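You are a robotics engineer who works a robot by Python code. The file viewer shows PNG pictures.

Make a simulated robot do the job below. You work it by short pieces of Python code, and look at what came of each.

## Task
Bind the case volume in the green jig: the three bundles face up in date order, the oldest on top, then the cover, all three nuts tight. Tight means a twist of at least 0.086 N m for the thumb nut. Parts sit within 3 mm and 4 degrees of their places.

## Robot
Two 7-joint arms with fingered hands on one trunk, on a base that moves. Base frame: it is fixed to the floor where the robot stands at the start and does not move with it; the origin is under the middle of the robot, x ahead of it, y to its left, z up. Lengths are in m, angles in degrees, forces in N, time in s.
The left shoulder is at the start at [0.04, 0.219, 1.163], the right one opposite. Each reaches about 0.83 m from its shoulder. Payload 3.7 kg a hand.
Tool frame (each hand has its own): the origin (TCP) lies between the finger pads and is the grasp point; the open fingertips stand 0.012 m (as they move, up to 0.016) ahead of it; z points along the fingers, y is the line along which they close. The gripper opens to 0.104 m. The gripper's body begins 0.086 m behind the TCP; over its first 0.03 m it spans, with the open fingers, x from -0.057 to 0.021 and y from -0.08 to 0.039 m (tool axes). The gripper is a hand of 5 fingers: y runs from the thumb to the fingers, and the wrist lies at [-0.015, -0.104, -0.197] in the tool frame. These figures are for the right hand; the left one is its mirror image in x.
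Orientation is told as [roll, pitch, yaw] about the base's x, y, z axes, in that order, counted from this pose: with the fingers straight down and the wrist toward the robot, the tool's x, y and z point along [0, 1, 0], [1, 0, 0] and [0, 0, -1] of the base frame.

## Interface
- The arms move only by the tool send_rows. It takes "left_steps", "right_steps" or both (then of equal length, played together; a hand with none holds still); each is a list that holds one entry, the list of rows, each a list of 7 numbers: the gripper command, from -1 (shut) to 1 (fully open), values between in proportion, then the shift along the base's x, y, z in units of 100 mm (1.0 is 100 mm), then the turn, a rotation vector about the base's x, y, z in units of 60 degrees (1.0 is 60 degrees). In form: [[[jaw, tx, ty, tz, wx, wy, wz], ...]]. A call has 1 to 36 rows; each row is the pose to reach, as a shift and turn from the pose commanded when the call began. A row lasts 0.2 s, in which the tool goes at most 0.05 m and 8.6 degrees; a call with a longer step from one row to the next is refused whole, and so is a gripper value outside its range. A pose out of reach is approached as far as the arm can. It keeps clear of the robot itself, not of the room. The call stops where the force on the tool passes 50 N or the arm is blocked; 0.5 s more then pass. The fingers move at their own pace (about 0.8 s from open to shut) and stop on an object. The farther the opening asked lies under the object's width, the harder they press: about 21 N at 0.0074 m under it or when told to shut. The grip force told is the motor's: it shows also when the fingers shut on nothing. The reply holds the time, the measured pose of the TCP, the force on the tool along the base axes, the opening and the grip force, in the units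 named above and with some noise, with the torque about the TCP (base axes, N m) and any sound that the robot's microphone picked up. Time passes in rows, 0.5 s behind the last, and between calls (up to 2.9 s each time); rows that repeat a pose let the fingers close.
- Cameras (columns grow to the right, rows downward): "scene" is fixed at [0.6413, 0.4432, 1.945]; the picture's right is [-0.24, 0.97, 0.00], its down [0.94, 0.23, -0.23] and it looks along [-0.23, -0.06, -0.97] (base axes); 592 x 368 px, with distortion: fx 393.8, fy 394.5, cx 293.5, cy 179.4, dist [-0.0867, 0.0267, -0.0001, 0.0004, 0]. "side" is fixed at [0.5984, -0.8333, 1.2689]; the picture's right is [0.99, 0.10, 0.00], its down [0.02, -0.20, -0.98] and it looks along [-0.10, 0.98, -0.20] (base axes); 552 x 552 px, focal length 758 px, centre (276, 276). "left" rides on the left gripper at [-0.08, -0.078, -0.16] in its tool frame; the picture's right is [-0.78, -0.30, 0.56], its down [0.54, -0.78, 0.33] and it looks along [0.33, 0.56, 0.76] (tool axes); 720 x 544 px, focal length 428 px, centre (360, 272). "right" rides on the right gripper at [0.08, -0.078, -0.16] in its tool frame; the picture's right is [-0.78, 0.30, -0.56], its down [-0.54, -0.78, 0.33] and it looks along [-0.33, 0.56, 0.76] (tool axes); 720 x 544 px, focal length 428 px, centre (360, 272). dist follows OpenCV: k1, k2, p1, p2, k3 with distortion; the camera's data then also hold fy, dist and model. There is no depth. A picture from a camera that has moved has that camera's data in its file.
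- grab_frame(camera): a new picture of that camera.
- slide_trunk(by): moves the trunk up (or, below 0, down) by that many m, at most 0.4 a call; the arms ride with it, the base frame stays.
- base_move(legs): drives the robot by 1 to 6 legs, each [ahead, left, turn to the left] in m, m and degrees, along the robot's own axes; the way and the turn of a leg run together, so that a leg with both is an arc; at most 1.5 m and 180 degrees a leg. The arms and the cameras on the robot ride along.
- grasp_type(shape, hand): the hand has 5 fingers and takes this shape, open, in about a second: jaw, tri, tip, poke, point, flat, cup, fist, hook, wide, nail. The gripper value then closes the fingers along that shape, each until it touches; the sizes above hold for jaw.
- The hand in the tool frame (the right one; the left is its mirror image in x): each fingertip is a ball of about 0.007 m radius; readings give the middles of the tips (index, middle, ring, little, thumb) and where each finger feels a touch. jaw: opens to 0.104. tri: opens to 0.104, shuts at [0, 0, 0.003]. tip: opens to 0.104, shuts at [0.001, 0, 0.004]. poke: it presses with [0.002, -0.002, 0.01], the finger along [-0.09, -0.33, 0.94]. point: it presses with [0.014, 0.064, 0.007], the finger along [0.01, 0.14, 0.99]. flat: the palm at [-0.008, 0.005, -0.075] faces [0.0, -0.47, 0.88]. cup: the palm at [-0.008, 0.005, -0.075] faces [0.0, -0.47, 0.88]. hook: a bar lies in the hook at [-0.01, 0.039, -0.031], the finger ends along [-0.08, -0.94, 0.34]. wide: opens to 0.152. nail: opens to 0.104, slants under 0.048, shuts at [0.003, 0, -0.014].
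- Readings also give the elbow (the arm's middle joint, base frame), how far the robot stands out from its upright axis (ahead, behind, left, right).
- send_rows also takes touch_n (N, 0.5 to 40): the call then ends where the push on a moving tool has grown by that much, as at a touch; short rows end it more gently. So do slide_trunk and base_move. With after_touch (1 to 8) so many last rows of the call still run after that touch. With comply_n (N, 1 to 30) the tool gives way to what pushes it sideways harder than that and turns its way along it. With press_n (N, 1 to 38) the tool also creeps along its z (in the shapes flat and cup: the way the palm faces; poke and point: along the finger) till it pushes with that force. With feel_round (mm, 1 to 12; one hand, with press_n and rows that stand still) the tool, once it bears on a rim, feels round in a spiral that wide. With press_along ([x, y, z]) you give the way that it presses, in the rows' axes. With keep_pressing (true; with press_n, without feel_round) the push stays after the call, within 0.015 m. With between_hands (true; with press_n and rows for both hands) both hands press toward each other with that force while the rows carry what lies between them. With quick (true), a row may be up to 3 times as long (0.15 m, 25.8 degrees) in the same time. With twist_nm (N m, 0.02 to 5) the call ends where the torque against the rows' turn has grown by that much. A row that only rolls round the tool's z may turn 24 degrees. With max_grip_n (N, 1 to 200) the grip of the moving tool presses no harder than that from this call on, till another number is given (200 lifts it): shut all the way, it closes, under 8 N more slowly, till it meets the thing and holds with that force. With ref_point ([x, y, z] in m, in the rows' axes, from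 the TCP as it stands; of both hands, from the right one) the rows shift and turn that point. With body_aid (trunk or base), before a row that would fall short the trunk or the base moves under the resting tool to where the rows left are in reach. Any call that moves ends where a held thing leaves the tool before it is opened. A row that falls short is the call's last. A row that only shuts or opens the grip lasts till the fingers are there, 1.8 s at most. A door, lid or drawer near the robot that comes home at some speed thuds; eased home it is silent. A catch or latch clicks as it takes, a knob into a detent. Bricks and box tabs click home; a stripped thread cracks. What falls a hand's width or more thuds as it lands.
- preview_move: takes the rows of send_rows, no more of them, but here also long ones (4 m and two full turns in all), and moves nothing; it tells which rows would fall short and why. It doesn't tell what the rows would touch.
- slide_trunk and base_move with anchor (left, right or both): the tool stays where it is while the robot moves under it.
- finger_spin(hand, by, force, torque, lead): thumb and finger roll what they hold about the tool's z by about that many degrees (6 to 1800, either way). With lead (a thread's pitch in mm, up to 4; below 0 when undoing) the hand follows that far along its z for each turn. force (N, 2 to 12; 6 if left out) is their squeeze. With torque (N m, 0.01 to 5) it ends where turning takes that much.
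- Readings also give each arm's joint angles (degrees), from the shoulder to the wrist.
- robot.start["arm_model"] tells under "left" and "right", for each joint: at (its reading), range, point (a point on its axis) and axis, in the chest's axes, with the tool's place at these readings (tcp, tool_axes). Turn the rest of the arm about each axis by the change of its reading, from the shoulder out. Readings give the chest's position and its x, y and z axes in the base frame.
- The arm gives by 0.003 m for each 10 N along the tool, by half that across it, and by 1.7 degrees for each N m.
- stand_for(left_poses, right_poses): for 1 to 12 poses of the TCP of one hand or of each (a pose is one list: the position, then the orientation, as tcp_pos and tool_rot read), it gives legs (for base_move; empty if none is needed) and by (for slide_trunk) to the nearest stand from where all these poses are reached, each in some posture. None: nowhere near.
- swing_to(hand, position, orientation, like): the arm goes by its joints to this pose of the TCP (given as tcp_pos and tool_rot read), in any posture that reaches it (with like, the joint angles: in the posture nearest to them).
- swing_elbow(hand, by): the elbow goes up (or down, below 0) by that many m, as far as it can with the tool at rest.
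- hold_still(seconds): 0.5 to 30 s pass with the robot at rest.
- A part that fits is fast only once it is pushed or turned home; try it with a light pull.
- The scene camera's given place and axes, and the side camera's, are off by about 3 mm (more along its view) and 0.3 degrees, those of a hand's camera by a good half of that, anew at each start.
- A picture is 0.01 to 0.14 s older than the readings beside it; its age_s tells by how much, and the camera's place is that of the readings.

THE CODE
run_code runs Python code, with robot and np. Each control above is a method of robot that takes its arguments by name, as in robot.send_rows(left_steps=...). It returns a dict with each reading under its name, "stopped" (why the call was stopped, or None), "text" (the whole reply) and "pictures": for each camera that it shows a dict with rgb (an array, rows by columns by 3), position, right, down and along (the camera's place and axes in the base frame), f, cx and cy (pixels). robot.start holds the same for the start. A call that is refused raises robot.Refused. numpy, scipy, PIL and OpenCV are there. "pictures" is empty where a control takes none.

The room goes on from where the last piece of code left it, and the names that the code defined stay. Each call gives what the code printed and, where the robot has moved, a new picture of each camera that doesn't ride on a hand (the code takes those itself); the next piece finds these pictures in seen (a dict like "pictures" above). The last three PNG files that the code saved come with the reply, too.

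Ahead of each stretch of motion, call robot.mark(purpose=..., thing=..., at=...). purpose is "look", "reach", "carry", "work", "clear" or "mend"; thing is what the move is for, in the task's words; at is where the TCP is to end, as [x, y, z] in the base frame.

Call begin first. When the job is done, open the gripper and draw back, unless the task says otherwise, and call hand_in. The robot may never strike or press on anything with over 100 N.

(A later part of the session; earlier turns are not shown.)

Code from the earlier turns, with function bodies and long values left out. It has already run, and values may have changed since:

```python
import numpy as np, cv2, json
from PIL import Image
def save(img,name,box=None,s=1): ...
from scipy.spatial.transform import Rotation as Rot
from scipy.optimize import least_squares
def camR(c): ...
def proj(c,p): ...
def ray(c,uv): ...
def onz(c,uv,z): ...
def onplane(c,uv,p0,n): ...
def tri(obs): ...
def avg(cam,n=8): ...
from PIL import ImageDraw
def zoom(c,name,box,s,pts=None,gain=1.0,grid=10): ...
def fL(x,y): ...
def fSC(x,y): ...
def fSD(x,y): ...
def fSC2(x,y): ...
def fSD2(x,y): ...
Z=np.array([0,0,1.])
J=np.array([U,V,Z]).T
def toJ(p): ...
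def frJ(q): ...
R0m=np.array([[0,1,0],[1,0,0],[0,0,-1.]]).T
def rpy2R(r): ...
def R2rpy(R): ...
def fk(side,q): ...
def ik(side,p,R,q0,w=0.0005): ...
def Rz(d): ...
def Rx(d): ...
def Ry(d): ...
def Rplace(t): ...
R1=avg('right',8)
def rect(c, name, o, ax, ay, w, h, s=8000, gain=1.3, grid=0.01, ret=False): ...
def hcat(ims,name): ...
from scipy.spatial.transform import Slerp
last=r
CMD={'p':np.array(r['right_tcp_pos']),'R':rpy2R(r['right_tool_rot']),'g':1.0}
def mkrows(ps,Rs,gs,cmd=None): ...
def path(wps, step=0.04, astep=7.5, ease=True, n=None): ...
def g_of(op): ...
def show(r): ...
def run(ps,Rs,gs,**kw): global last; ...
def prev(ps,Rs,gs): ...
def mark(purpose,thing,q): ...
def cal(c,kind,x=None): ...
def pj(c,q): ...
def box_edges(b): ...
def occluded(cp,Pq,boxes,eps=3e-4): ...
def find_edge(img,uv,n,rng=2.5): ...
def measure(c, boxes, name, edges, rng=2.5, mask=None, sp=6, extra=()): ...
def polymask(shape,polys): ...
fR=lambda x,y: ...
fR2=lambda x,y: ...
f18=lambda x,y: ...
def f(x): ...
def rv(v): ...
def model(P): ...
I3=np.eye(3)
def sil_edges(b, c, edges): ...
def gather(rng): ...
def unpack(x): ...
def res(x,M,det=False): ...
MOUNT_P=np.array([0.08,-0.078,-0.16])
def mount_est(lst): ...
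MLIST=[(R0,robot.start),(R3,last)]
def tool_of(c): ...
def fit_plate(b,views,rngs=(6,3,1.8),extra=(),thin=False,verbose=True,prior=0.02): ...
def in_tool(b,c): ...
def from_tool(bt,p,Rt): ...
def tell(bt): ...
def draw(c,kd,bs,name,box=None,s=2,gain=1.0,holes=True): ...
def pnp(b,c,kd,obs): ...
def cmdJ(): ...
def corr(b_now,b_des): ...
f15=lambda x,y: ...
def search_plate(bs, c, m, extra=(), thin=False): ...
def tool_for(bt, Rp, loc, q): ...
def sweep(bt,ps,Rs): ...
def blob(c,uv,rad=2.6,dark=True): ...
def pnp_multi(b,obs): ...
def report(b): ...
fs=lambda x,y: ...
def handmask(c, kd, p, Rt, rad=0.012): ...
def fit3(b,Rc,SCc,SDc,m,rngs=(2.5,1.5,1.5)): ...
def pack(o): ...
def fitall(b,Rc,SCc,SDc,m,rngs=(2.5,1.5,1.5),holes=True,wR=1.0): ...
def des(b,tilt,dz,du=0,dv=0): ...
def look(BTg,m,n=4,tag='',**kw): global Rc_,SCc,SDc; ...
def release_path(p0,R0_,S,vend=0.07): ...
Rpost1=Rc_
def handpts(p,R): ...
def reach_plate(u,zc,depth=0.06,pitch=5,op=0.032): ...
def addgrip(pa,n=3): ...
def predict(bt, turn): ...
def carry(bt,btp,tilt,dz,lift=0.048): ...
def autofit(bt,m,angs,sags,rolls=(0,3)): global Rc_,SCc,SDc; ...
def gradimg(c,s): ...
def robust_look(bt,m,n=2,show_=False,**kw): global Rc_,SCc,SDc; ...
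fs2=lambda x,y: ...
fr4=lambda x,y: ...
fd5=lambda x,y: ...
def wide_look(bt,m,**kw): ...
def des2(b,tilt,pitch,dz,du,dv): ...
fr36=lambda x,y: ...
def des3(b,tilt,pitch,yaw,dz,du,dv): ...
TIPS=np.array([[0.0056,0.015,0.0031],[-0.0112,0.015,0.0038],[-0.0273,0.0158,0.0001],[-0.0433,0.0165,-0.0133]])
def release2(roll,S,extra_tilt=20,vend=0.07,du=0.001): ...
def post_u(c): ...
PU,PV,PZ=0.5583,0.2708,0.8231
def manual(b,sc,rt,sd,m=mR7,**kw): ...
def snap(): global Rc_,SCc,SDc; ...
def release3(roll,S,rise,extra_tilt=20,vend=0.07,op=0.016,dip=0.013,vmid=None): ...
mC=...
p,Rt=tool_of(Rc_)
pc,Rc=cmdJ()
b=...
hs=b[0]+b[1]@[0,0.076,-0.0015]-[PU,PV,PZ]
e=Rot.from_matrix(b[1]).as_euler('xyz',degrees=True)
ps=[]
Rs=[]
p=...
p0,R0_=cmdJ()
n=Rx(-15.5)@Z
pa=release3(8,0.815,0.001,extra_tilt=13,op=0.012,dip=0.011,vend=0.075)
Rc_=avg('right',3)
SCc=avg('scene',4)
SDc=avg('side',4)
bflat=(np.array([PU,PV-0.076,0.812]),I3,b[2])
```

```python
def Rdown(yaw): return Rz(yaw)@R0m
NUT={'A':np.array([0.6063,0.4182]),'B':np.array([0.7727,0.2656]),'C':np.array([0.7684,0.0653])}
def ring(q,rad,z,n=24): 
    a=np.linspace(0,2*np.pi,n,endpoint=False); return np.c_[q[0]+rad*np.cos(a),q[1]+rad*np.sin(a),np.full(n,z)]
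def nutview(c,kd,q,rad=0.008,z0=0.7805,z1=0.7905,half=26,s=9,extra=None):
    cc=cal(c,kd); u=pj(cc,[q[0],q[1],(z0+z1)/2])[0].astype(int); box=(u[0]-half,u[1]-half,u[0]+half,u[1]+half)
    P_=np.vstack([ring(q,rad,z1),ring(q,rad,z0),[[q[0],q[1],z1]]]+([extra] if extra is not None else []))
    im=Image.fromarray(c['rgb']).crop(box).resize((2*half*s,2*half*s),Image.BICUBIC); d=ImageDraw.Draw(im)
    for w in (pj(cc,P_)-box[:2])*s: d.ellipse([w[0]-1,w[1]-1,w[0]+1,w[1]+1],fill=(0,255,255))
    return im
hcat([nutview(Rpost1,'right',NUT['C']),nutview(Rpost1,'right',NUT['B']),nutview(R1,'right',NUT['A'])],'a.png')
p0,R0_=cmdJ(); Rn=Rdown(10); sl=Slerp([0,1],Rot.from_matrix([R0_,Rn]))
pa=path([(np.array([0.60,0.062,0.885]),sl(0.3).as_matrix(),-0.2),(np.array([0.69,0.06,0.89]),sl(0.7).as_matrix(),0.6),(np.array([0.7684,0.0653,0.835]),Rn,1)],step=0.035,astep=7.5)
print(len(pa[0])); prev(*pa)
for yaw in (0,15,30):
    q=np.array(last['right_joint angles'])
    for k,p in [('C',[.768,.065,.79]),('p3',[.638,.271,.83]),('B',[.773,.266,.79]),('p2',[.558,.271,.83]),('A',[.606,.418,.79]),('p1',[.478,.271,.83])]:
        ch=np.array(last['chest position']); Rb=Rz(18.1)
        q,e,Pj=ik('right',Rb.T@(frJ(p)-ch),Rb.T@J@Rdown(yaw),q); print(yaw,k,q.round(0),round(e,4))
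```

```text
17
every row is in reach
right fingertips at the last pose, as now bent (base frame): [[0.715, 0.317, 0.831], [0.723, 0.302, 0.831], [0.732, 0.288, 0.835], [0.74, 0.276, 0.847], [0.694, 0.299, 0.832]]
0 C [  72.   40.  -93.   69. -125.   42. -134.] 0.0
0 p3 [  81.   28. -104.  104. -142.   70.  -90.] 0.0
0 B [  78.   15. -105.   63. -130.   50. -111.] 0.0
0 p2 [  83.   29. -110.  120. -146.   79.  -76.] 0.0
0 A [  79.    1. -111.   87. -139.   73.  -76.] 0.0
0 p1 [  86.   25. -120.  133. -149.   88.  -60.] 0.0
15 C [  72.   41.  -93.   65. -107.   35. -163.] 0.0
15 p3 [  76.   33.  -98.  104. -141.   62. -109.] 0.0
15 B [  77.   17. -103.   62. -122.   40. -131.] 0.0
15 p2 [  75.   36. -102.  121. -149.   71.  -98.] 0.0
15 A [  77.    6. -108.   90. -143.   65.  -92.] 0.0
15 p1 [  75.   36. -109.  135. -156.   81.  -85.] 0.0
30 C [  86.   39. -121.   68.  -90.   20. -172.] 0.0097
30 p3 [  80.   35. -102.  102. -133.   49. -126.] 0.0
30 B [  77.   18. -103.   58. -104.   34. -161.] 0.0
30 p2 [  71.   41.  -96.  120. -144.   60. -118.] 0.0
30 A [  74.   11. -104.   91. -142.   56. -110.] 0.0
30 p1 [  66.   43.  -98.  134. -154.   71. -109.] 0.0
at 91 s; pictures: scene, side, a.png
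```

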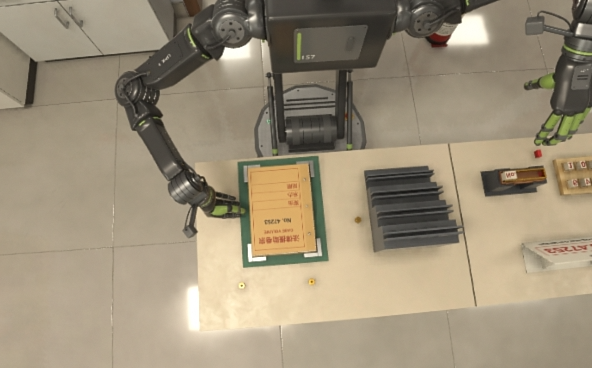

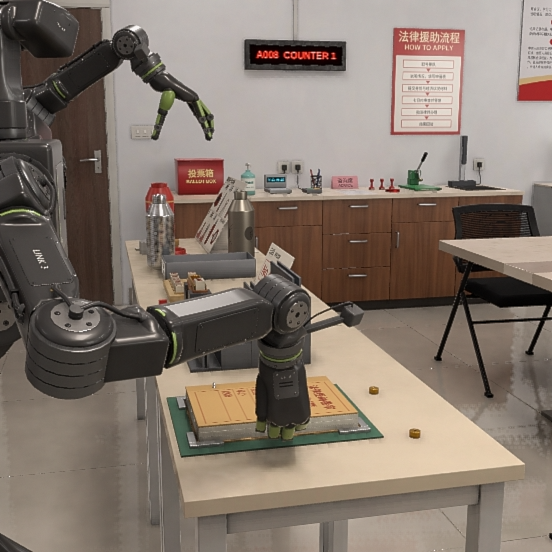

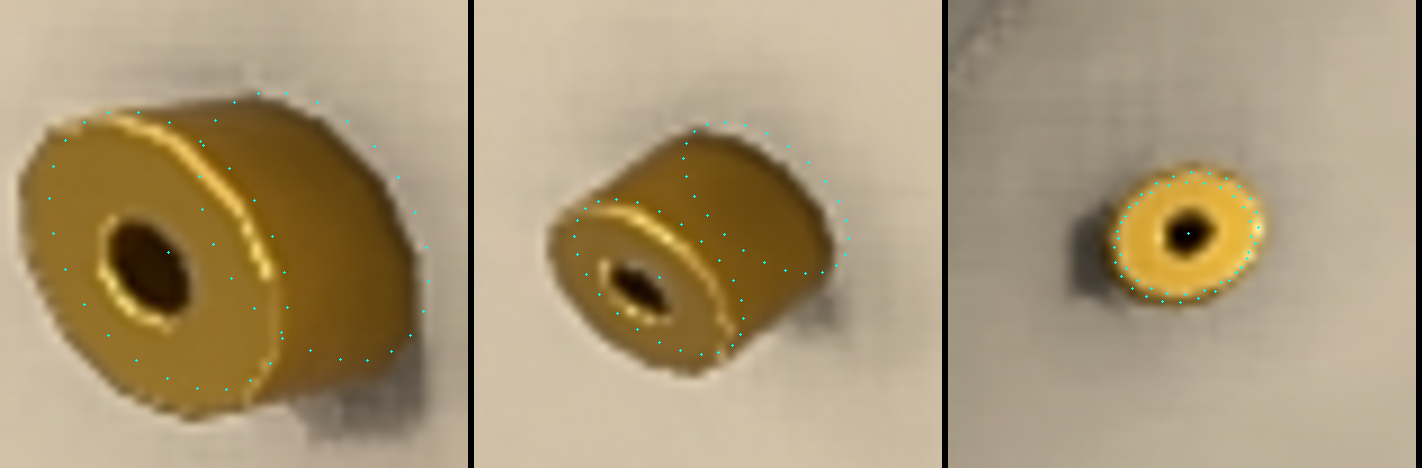

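```python
Rn=Rdown(0); sl=Slerp([0,1],Rot.from_matrix([R0_,Rn]))
pa=path([(np.array([0.60,0.062,0.885]),sl(0.3).as_matrix(),-0.3),(np.array([0.69,0.06,0.885]),sl(0.7).as_matrix(),0.5),(np.array([0.7684,0.0653,0.835]),Rn,1)],step=0.035,astep=7.5)
mark('reach','the first thumb nut',[0.7684,0.0653,0.793])
r=run(*pa)
r=robot.grasp_type(shape='tip',hand='right'); last=r; show(r); print(r['right_shape'])
Rc_=avg('right',3); SDc=avg('side',3); Rn1=Rc_
zoom(Rc_,'a.png',(0,0,720,544),1.6,grid=50); zoom(SDc,'b.png',(320,300,520,460),5,grid=20)
hcat([nutview(Rc_,'right',NUT['C'],rad=0.0088,z0=0.7815,z1=0.7915,half=36,s=9)],'c.png')
```

```text
t 94.6 stopped None | tcpJ [0.7662 0.0658 0.8349] rot [-0.1, 0.1, 18.6] elbowJ [ 0.39 -0.07  1.03]
   {'force': [-1.0, -0.9, 1.0], 'torque': [-0.04, 0.0, -0.03], 'opening': 0.1028, 'gripper_force': 0.1, 'joint angles': [56.2, 39.1, -57.0, 75.0, -136.0, 60.0, -148.1]}
   right_fingertips: [[0.0059, 0.0541, 0.0038], [-0.0112, 0.0592, 0.0042], [-0.0278, 0.0592, 0.0003], [-0.0425, 0.0571, -0.0189], [0.0002, -0.06, 0.0027]]
   right joints allow a turn about the tool's z of: [90.0, -10.0]
   chest position: [0.0212, 0.3671, 1.1638]
t 95.5 stopped None | tcpJ [0.7661 0.0656 0.8349] rot [-0.3, 0.1, 18.5] elbowJ [ 0.39 -0.07  1.03]
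   {'force': [-0.4, -0.2, -0.1], 'torque': [-0.02, 0.0, 0.04], 'opening': 0.0958, 'gripper_force': 0.1, 'joint angles': [56.2, 39.1, -57.0, 75.0, -136.1, 60.0, -148.0]}
   right_fingertips: [[0.0012, 0.058, 0.0021], [-0.0091, -0.0038, -0.0469], [-0.0258, -0.0078, -0.0493], [-0.0356, -0.0096, -0.0561], [0.0001, -0.0581, 0.0016]]
   chest position: [0.0212, 0.3671, 1.1638]
tip
at 97 s; pictures: scene, side, a.png, b.png, c.png
```

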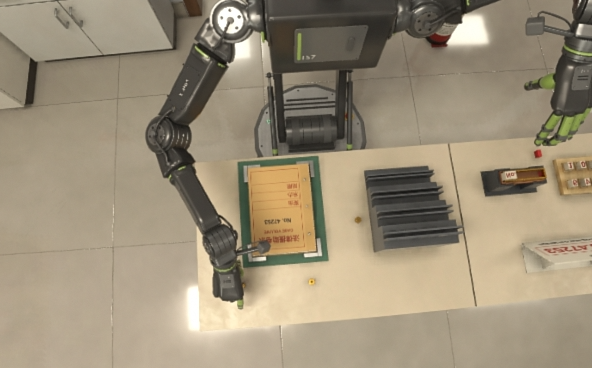

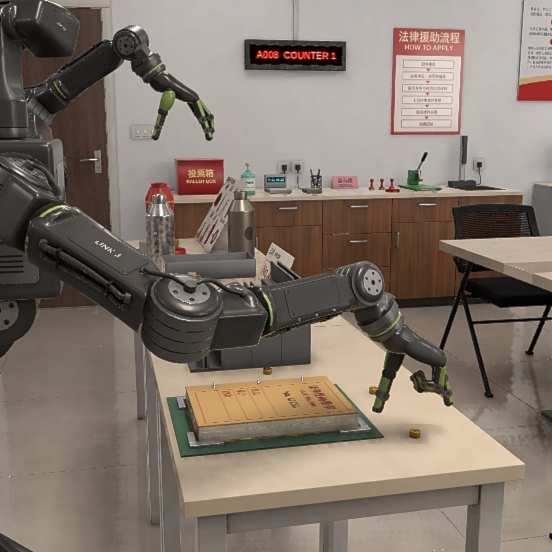

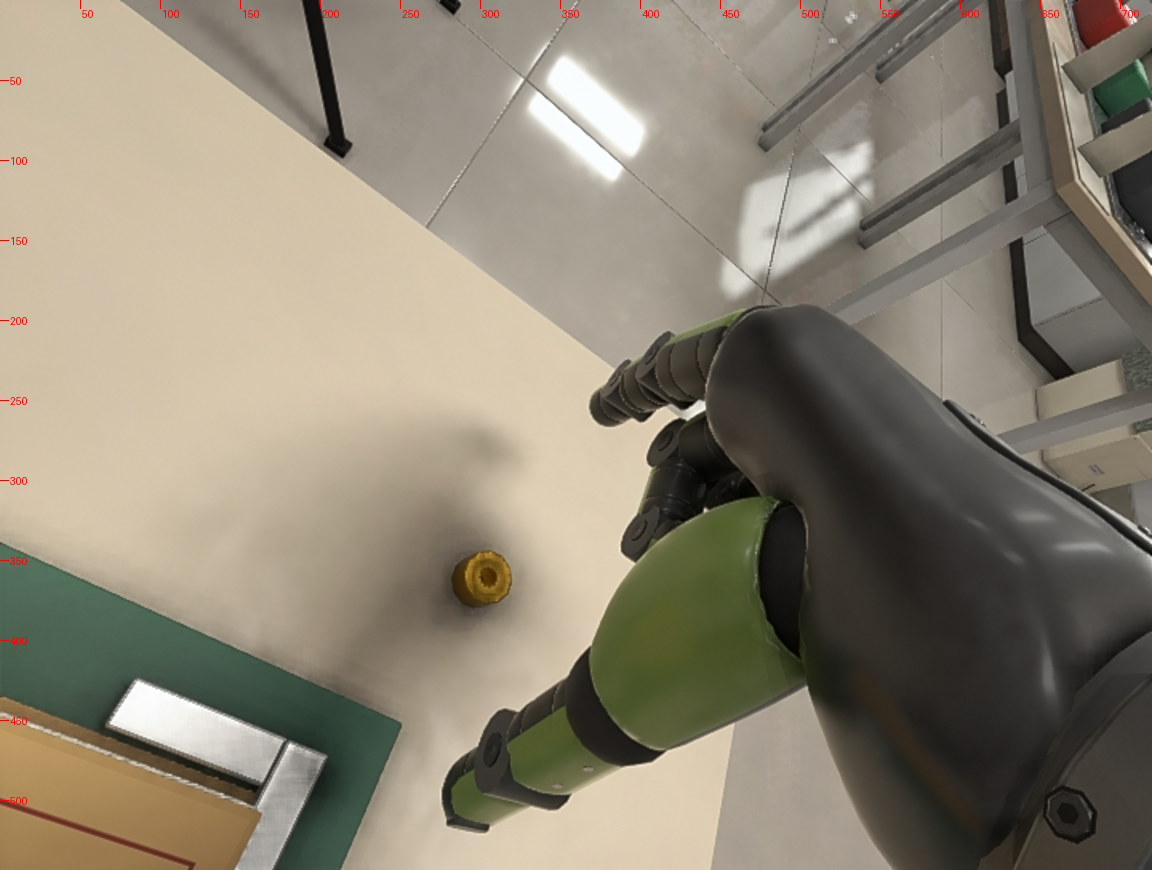

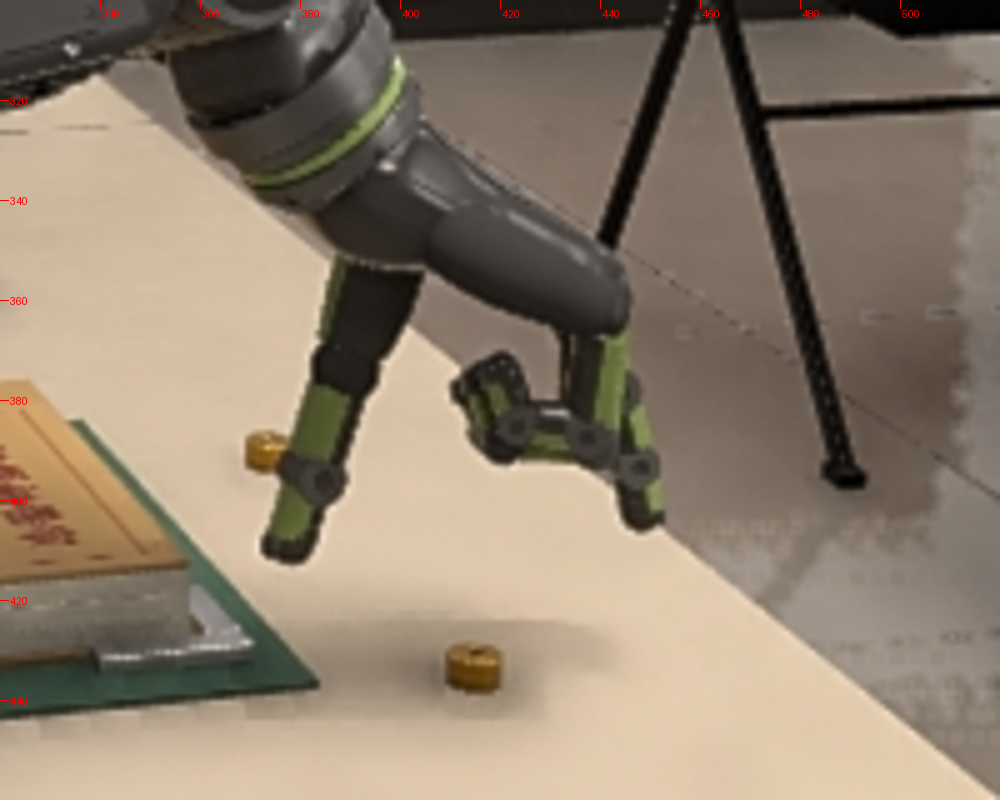

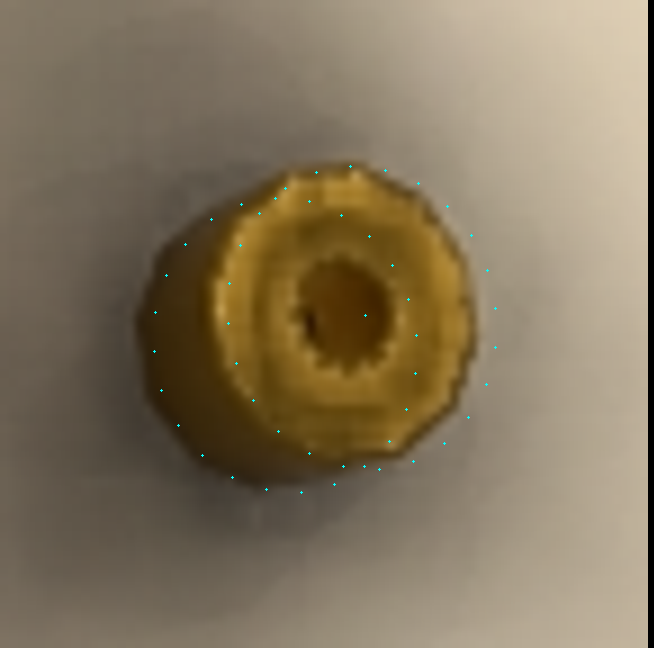

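```python
MLIST.append((Rc_,last))
MR,MP_,allp=mount_est(MLIST); print(MP_,allp.std(0)); MP=(MP_+MOUNT_P)/2
cc=cal(Rc_,'right'); u=pj(cc,[*NUT['C'],0.7865])[0].astype(int); hc=u-36+np.array([345,314])/9
for z in (0.7905,0.7915,0.7925): print(z,toJ(onz(cc,hc,z)))
q,e=tri([(cc,hc),(cal(Rpost1,'right'),pj(cal(Rpost1,'right'),[*NUT['C'],0.7855])[0].astype(int)-26+np.array([148,270])/9)]); print(toJ(q),e)
def goto_delta(target_p,target_R=None):
    # command that should bring the measured tool to the target
    p,Rt=tool_of(robot.grab_frame(camera='right')['pictures']['right']); pc,Rc=cmdJ()
    return pc+(np.array(target_p)-p),(Rc if target_R is None else target_R@Rt.T@Rc)
print(tool_of(Rc_)[0],cmdJ()[0])
```

```text
[ 0.0803 -0.0773 -0.1601] [0.0009 0.0008 0.001 ]
0.7905 [0.7683 0.0661 0.7905]
0.7915 [0.7679 0.0665 0.7915]
0.7925 [0.7675 0.0669 0.7925]
[0.7682 0.0663 0.7916] [array([ 0.6, -0.3]), array([0.7, 0.4])]
[0.7663 0.0657 0.8346] [0.7684 0.0653 0.835 ]
at 97 s; pictures: none, as the robot has not moved
```

```python
NUT['C']=np.array([0.768,0.0664])
pt,Rt_=goto_delta([NUT['C'][0],NUT['C'][1]-0.001,0.789],Rdown(0))
p0,R0_=cmdJ(); g=g_of(0.030)
zs=[0.83,0.825,0.82,0.815,0.81,0.805,0.801,0.798,0.7955,0.7935,0.792,0.7905,0.789]
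ps=[np.array([pt[0],pt[1],z+pt[2]-0.789]) for z in zs]
gs=[0.4,-0.1]+[g]*(len(zs)-2)
r=run(ps,[Rt_]*len(zs),gs,touch_n=2.5)
Rc_=avg('right',2); SDc=avg('side',3); print(tool_of(Rc_)[0])
zoom(Rc_,'a.png',(250,260,430,420),6); zoom(SDc,'b.png',(380,390,460,450),12)
```

```text
t 102.1 stopped stopped in row 13 (right hand): the force on the tool changed by as much as was asked; the commanded pose now lies on the row's line, as far along as the tool got | tcpJ [0.7691 0.0657 0.7926] rot [0.3, 0.1, 18.5] elbowJ [ 0.39 -0.05  1.02]
   {'force': [0.1, 0.3, 0.8], 'torque': [0.01, -0.01, 0.0], 'opening': 0.0294, 'gripper_force': 0.1, 'joint angles': [53.7, 36.7, -58.4, 69.4, -137.2, 53.9, -148.6]}
   right_fingertips: [[-0.0001, 0.0208, 0.0041], [-0.0091, -0.0041, -0.047], [-0.0247, -0.0077, -0.0548], [-0.0358, -0.0082, -0.0618], [0.0001, -0.0225, 0.0033]]
   right_touch: [[0.0021, 0.0231, 0.0116], -, -, -, -]
   right joints allow a turn about the tool's z of: [90.0, -10.0]
   chest position: [0.0211, 0.3672, 1.1638]
   stopped in row 13 (right hand): the force on the tool changed by as much as was asked; the commanded pose now lies on the row's line, as far along as the tool got
[0.7686 0.0655 0.7926]
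at 102 s; pictures: scene, side, a.png, b.png
```

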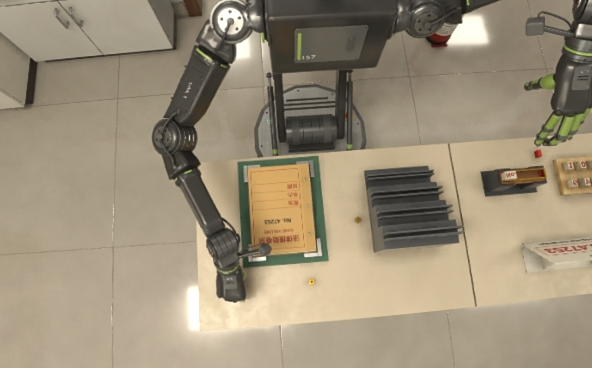

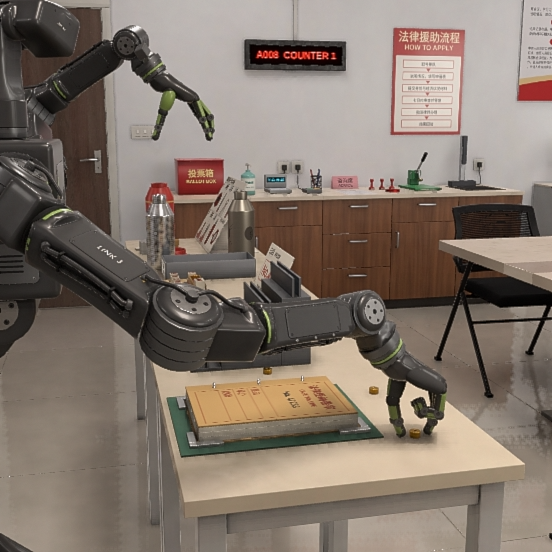

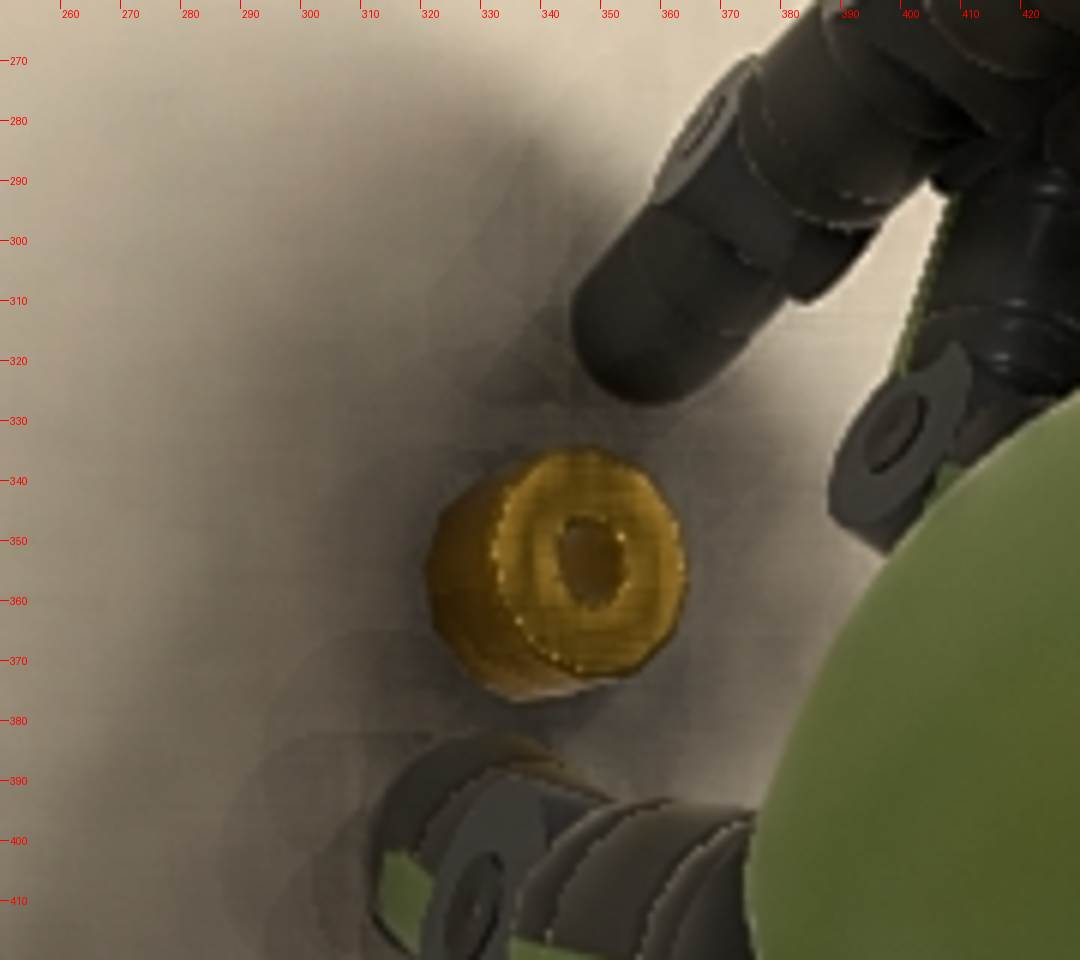

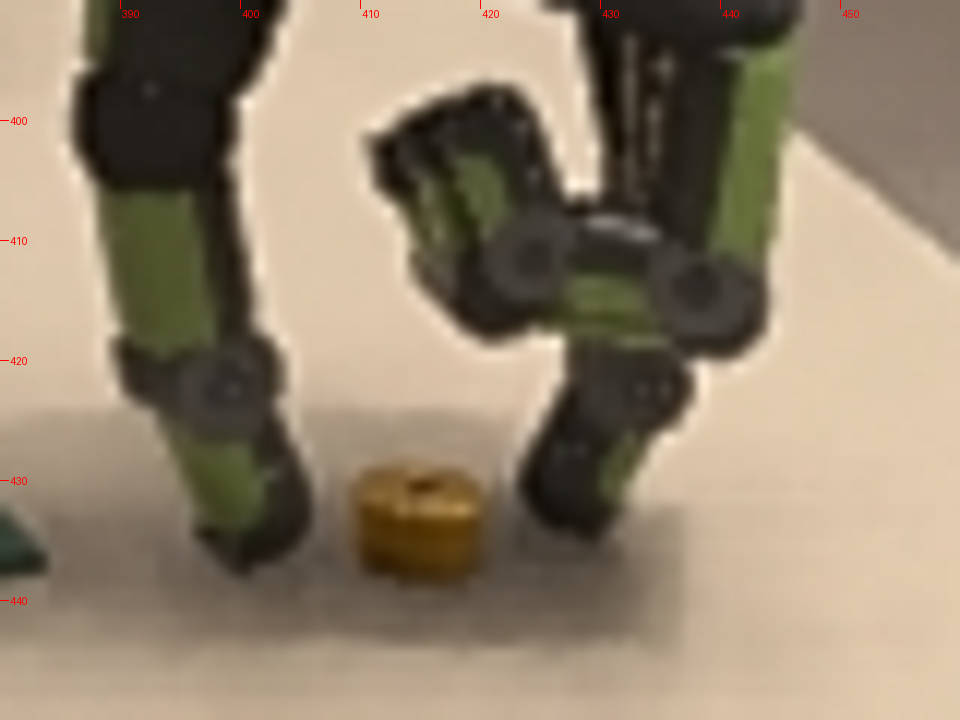

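```python
p0,R0_=cmdJ()
r=run([p0,p0,p0],[R0_]*3,[-1]*3,max_grip_n=8)
Rc_=avg('right',2); SDc=avg('side',3); print(tool_of(Rc_)[0])
zoom(Rc_,'a.png',(270,280,410,420),7); zoom(SDc,'b.png',(380,390,460,450),12)
```

```text
t 104.0 stopped None | tcpJ [0.7688 0.0655 0.7925] rot [0.3, 0.1, 18.5] elbowJ [ 0.39 -0.06  1.02]
   {'force': [-1.0, 0.6, 1.1], 'torque': [0.03, -0.02, 0.02], 'opening': 0.013, 'gripper_force': 8.2, 'joint angles': [53.7, 36.7, -58.4, 69.4, -137.2, 53.9, -148.6]}
   right_mean force: [0.08, 0.21, 1.02]
   right_fingertips: [[0.0008, 0.0115, 0.0039], [-0.0084, -0.0036, -0.0552], [-0.0249, -0.0069, -0.0623], [-0.0373, -0.0069, -0.0684], [-0.0005, -0.0151, 0.0032]]
   right_touch: [[0.0013, 0.0085, 0.0049], -, -, -, [-0.0004, -0.0094, 0.003]]
   right joints allow a turn about the tool's z of: [90.0, -10.0]
   chest position: [0.0211, 0.3672, 1.1638]
[0.7684 0.0654 0.7924]
at 104 s; pictures: scene, side, a.png, b.png
```

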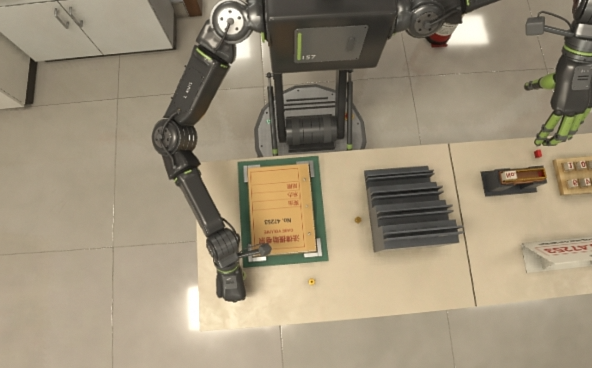

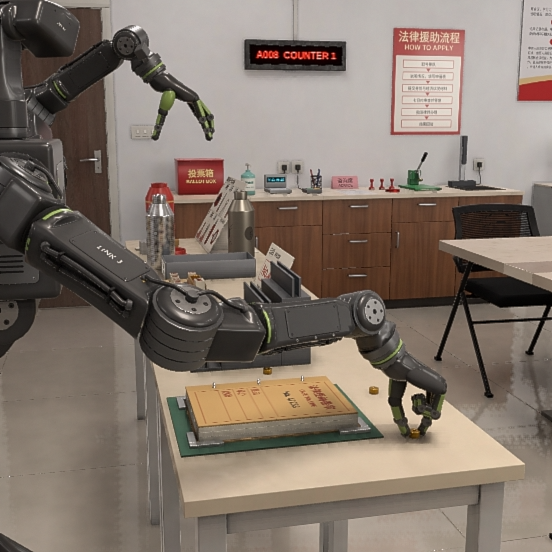

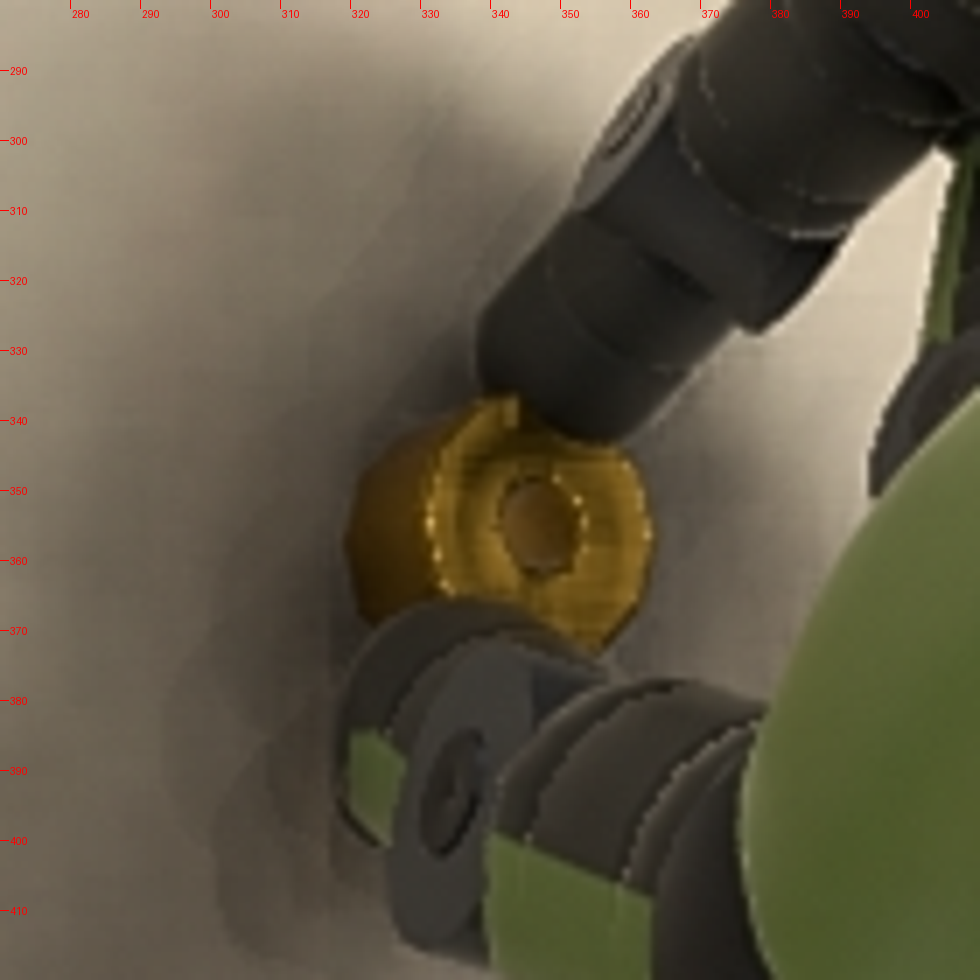

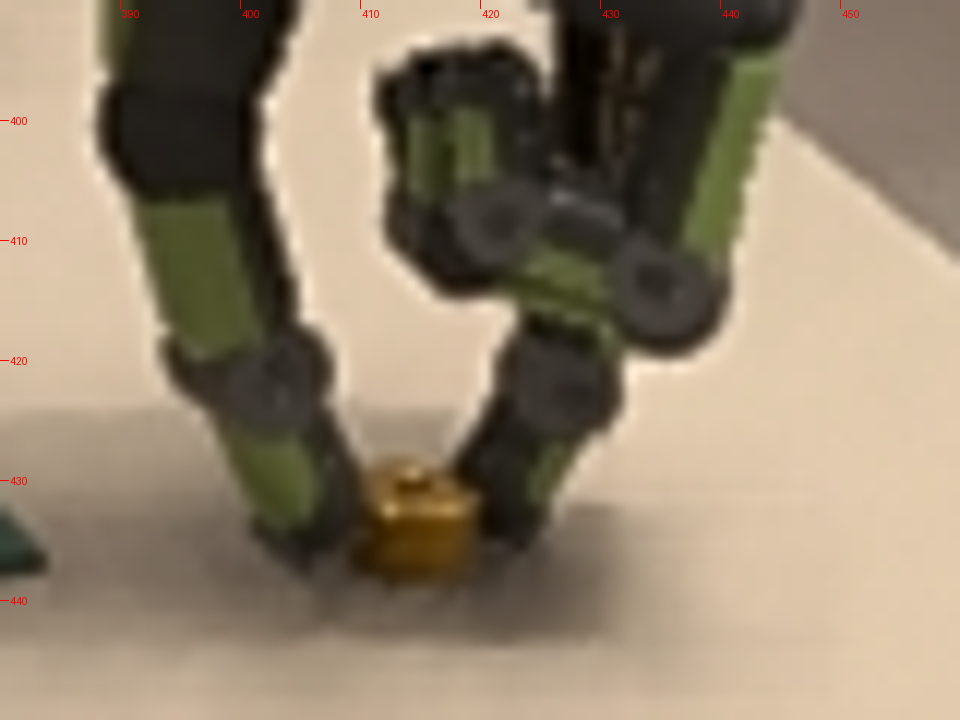

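```python
def in_tool_ray(c,uv,zt):
    p,Rt=tool_of(c); cc=cal(c,'right'); q=toJ(onplane(cc,uv,frJ(p+Rt@[0,0,zt]),frJ(Rt[:,2]))); return Rt.T@(q-p)
NT=in_tool_ray(Rc_,(270+541/7,280+525/7),0.0009); print('nut top in tool',NT)
def carry_nut(post_x,NT,dz=0.016,yaw=0):
    p0,R0_=cmdJ(); Rn=Rdown(yaw)
    tgt=np.array([PU+post_x,PV,PZ+dz])-Rn@(NT+[0,0,0.0102])
    pt,Rt_=goto_delta(tgt,Rn)
    up=[p0+[0,0,z] for z in (0.004,0.012,0.022)]
    sv=dict(CMD); CMD['p']=frJ(up[-1])
    d=pt-p0; pa=path([(np.array([p0[0]+0.12*d[0],p0[1]+0.12*d[1],0.856]),R0_,-1),(np.array([p0[0]+0.6*d[0],p0[1]+0.6*d[1],0.868]),Rt_,-1),(pt,Rt_,-1)],step=0.032); CMD.update(sv)
    return [up+pa[0]+[pt]*2,[R0_]*3+pa[1]+[Rt_]*2,[-1]*(5+len(pa[0]))]
pa=carry_nut(0.08,NT)
t=robot.preview_move(right_steps=[mkrows(*pa)])['text']; print(t); assert t.startswith('every row')
mark('carry','the first thumb nut',pa[0][-1]-[0,0,0.02])
r=run(*pa)
def nutlook(post_x,NT,n=3):
    global Rc_,SDc
    Rc_=avg('right',n); SDc=avg('side',n+1); p,Rt=tool_of(Rc_); top=p+Rt@NT; print('tool',p,'nut top',top,'nut bottom - post tip (mm)',((top+Rt@[0,0,0.0102]-[PU+post_x,PV,PZ])*1000).round(1))
    P_=np.vstack([[top],[[PU+post_x,PV,z] for z in (0.813,PZ-0.002)]])
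    zoom(Rc_,'a.png',(270,300,400,420),8,pts=pj(cal(Rc_,'right'),P_),gain=1.3)
    u=pj(cal(SDc,'side'),[PU+post_x,PV,0.835])[0].astype(int)
    zoom(SDc,'b.png',(u[0]-25,u[1]-22,u[0]+25,u[1]+20),16,pts=pj(cal(SDc,'side'),P_),gain=1.2)
nutlook(0.08,NT)
```

```text
nut top in tool [-0.0002 -0.0029  0.0009]
every row is in reach
right fingertips at the last pose, as now bent (base frame): [[0.533, 0.465, 0.846], [0.521, 0.451, 0.905], [0.523, 0.434, 0.913], [0.527, 0.424, 0.918], [0.508, 0.456, 0.847]]
t 107.8 stopped None | tcpJ [0.6416 0.27   0.8478] rot [0.2, 0.1, 18.5] elbowJ [ 0.41 -0.01  0.99]
   {'force': [0.6, 0.5, -0.1], 'torque': [0.01, 0.02, 0.01], 'opening': 0.0132, 'gripper_force': 7.4, 'joint angles': [52.3, 26.3, -65.6, 104.9, -155.1, 86.7, -115.5]}
   right_mean force: [-0.12, 0.24, -0.31]
   right_fingertips: [[0.0008, 0.0115, 0.0039], [-0.0093, -0.0029, -0.0589], [-0.0252, -0.0045, -0.0646], [-0.037, -0.0058, -0.0707], [-0.0005, -0.0151, 0.0032]]
   right_touch: [[0.0009, 0.0073, 0.0039], -, -, -, [0.0002, -0.0089, 0.0028]]
   right joints allow a turn about the tool's z of: [300.0, -50.0]
   chest position: [0.0222, 0.3677, 1.1633]
tool [0.6418 0.2702 0.8491] nut top [0.6389 0.27   0.8482] nut bottom - post tip (mm) [ 0.6 -0.7 14.9]
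at 108 s; pictures: scene, side, a.png, b.png
```

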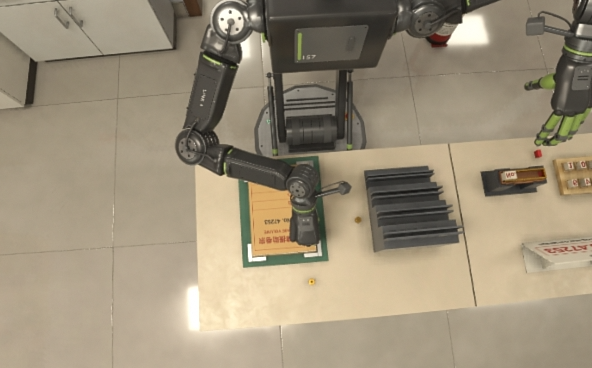

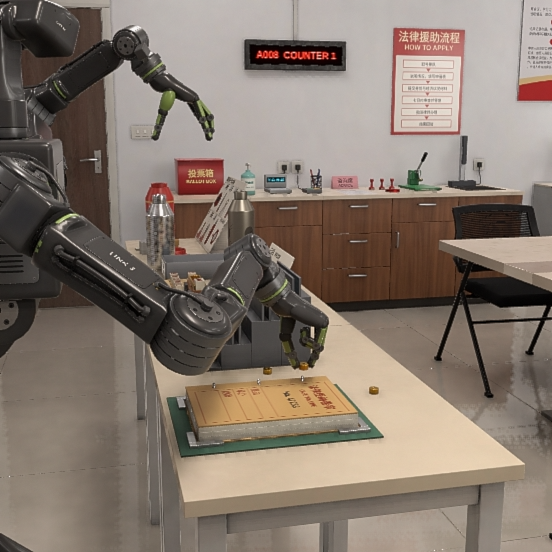

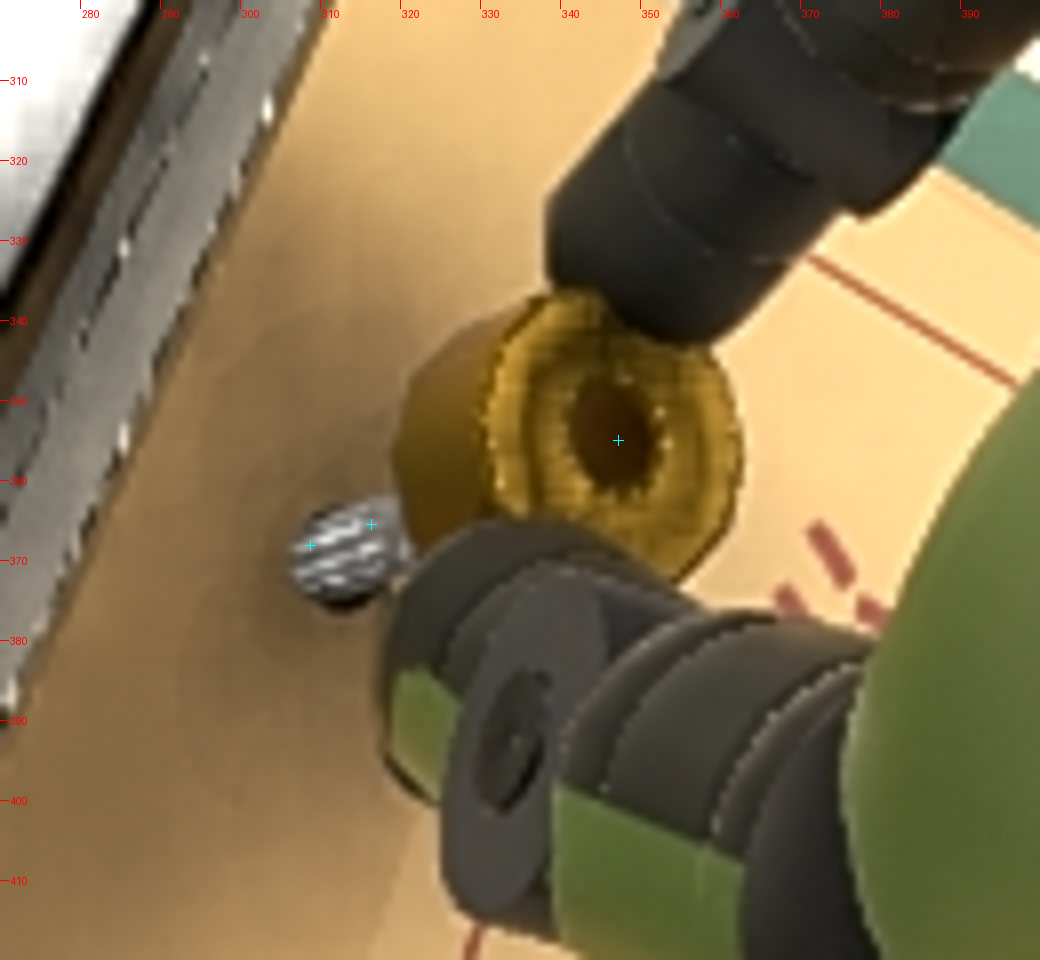

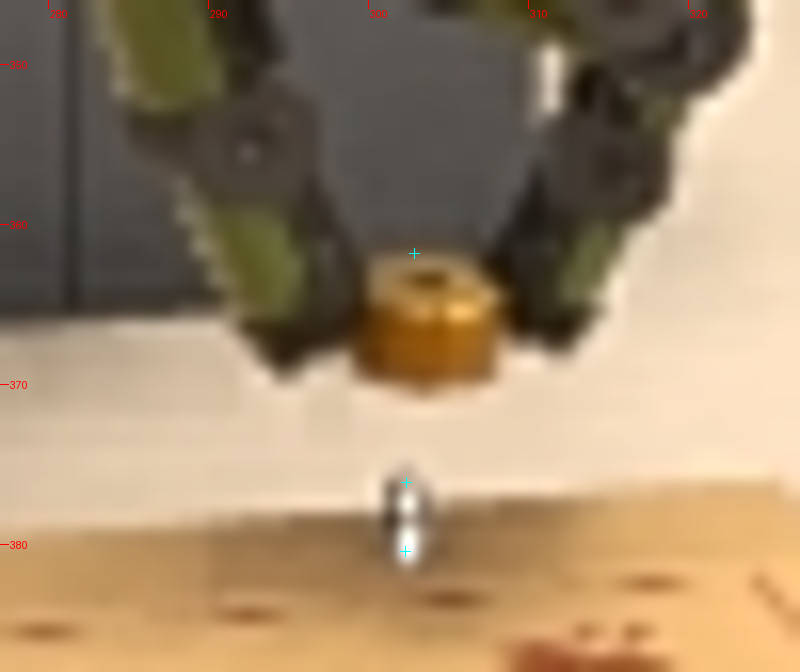

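```python
ZC=0.8128
def rel(post_x,NT,hn,hp,sn,sp,hp_z=None):
    # hn: nut top in the hand picture, hp: post foot there; sn: nut top in the side picture, sp: post column there
    p,Rt=tool_of(Rc_); cR=cal(Rc_,'right'); cD=cal(SDc,'side')
    def f(x):
        d=x[:3]; nt=x[3:6]; q=np.array([x[6],x[7],ZC if hp_z is None else hp_z]); top=p+Rt@nt
        r=list((pj(cR,top)[0]-hn)/0.4)+[(nt[2]-NT[2])/0.0005]+list(d/0.003)
        if hp is not None: r+=list((pj(cR,q-d)[0]-hp)/0.6)
        if sn is not None: r+=list((pj(cD,top+d)[0]-sn)/np.array([0.15,0.3]))
        r+=[(pj(cD,[x[6],x[7],0.818])[0,0]-sp)/0.15,(x[6]-PU-post_x)/0.001,(x[7]-PV)/0.001]
        return np.array(r)
    s=least_squares(f,np.r_[0,0,0,NT,PU+post_x,PV],x_scale=0.001); x=s.x
    bot=p+x[:3]+Rt@(x[3:6]+[0,0,0.0102]); off=bot-[x[6],x[7],PZ]
    print('hand error mm',(x[:3]*1000).round(1),'nut in tool',x[3:6],'post',x[6:],'res',s.fun.round(1)); print('nut bottom - post tip mm',(off*1000).round(1))
    return off,x
zoom(Rc_,'a.png',(0,0,720,544),1.6,grid=50)
zoom(Rc_,'b.png',(298,352,328,382),30,gain=1.3,grid=5)
off,x_=rel(0.08,np.array([-0.0002,-0.0029,0.0012]),(346.7,354.3),(312.0,370.3),(303.75,363.5),302.35)
```

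```text
hand error mm [ 1.3  0.7 -3.1] nut in tool [ 0.     -0.0025  0.0013] post [0.6383 0.2707] res [ 0.1 -0.1  0.2  0.4  0.2 -1.  -0.2  0.2 -0.2  0.   0.2 -0.  -0.1]
nut bottom - post tip mm [ 2.3  0.3 11.4]
at 108 s; pictures: a.png, b.png
```

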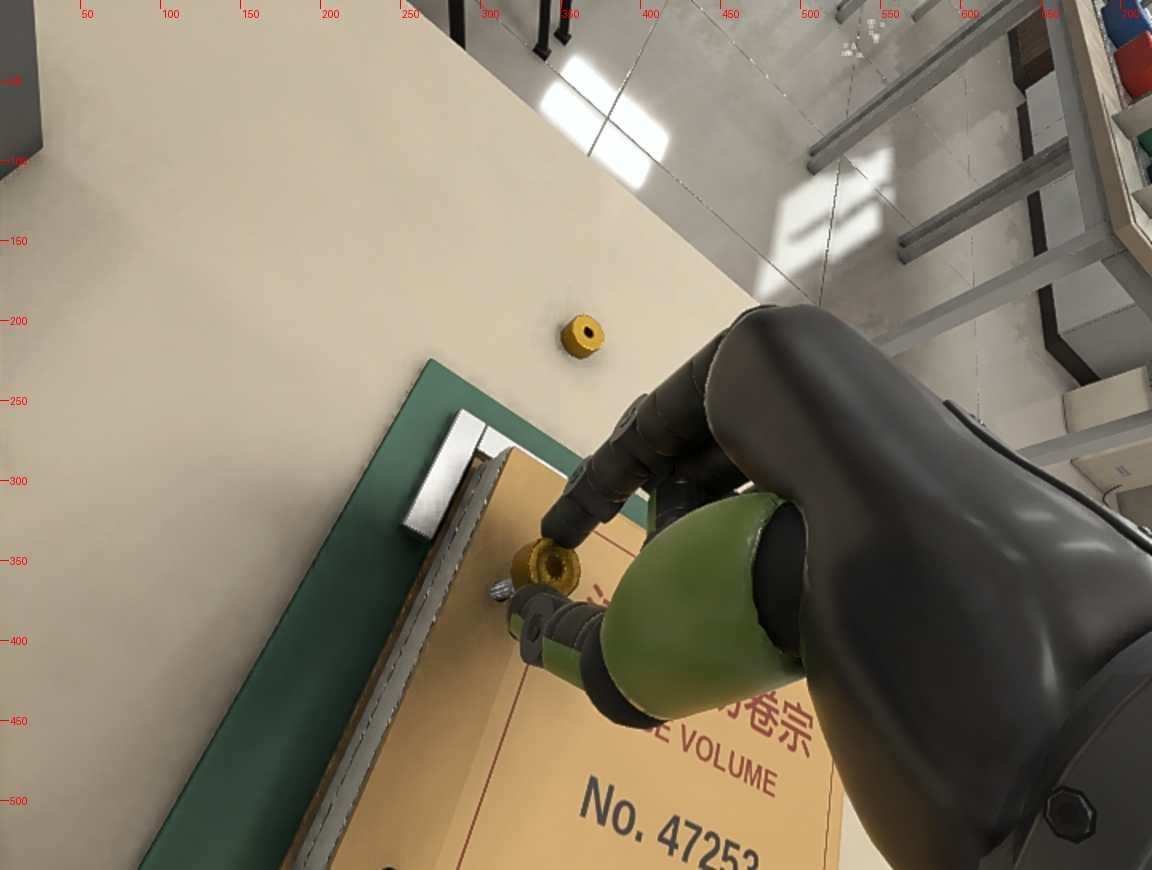

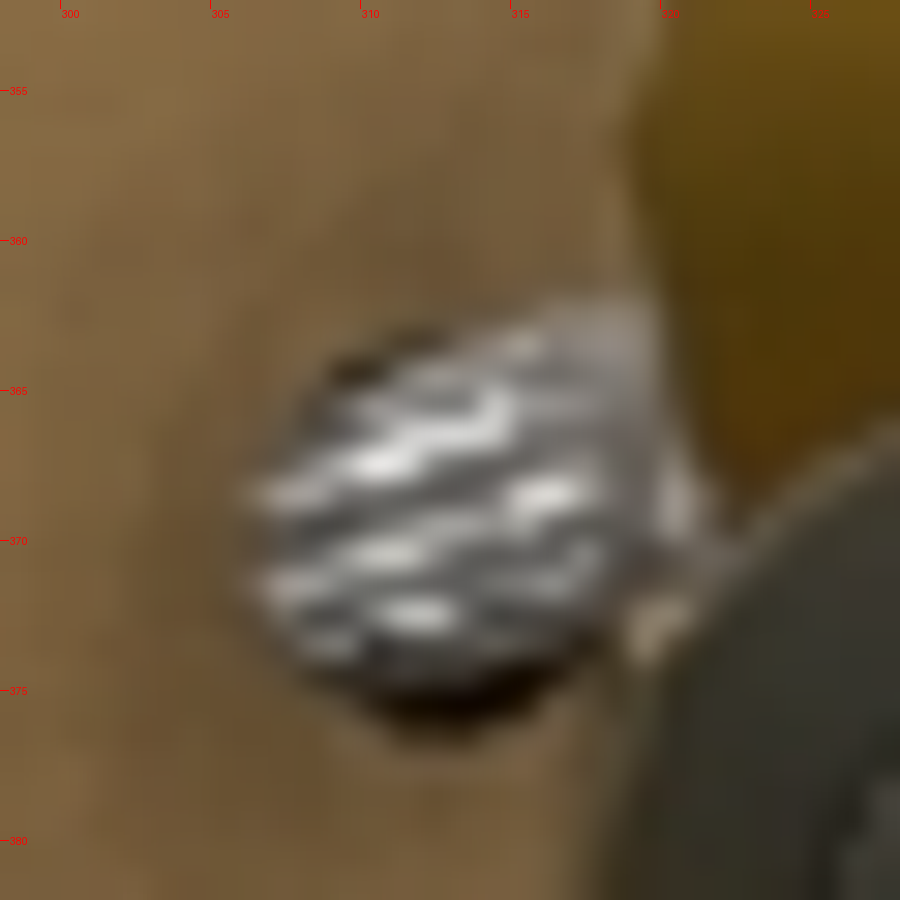

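```python
import inspect
print(cmdJ(), CMD['g'])
print(last['text'])
```

```text
(array([0.6419, 0.2712, 0.8504]), array([[ 0.0002,  1.    , -0.0011],
       [ 1.    , -0.0002,  0.0021],
       [ 0.0021, -0.0011, -1.    ]])) -1
t: 107.8
left_tcp_pos: [0.2278, 0.8354, 1.239]
left_tool_rot: [-0.1, 0.0, 18.0]
left_force: [0.7, 0.2, -0.7]
left_mean force: [0.07, 0.01, 0.01]
left_torque: [0.01, -0.01, 0.0]
left_opening: 0.1034
left_gripper_force: 0.0
left_shape: jaw
left_fingertips: [[-0.0065, 0.0577, 0.0029], [0.0115, 0.0592, 0.0038], [0.028, 0.0594, 0.0005], [0.0429, 0.0571, -0.0184], [0.0008, -0.0593, 0.0019]]
left_joint angles: [21.8, 112.2, 19.3, 110.6, 111.1, -85.3, 26.4]
left_elbow: [-0.1301, 0.8545, 1.2888]
right_tcp_pos: [0.5228, 0.4596, 0.8478]
right_tool_rot: [0.2, 0.1, 18.5]
right_force: [0.6, 0.5, -0.1]
right_mean force: [-0.12, 0.24, -0.31]
right_torque: [0.01, 0.02, 0.01]
right_opening: 0.0132
right_gripper_force: 7.4
right_shape: tip
right_fingertips: [[0.0008, 0.0115, 0.0039], [-0.0093, -0.0029, -0.0589], [-0.0252, -0.0045, -0.0646], [-0.037, -0.0058, -0.0707], [-0.0005, -0.0151, 0.0032]]
right_touch: [[0.0009, 0.0073, 0.0039], -, -, -, [0.0002, -0.0089, 0.0028]]
right_joint angles: [52.3, 26.3, -65.6, 104.9, -155.1, 86.7, -115.5]
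right_elbow: [0.3919, 0.1226, 0.9932]
right joints allow a turn about the tool's z of: [300.0, -50.0]
trunk travel left (down, up): [-0.401, 0.07]
robot x, y, heading: [0.0213, 0.3662, 18.1]
stands out: [0.55, 0.343, 0.587, 0.412]
chest position: [0.0222, 0.3677, 1.1633]
chest axes: [[0.9509, 0.3096, -0.0011], [-0.3096, 0.9509, -0.0014], [0.0006, 0.0017, 1.0]]
at 108 s; pictures: none, as the robot has not moved
```

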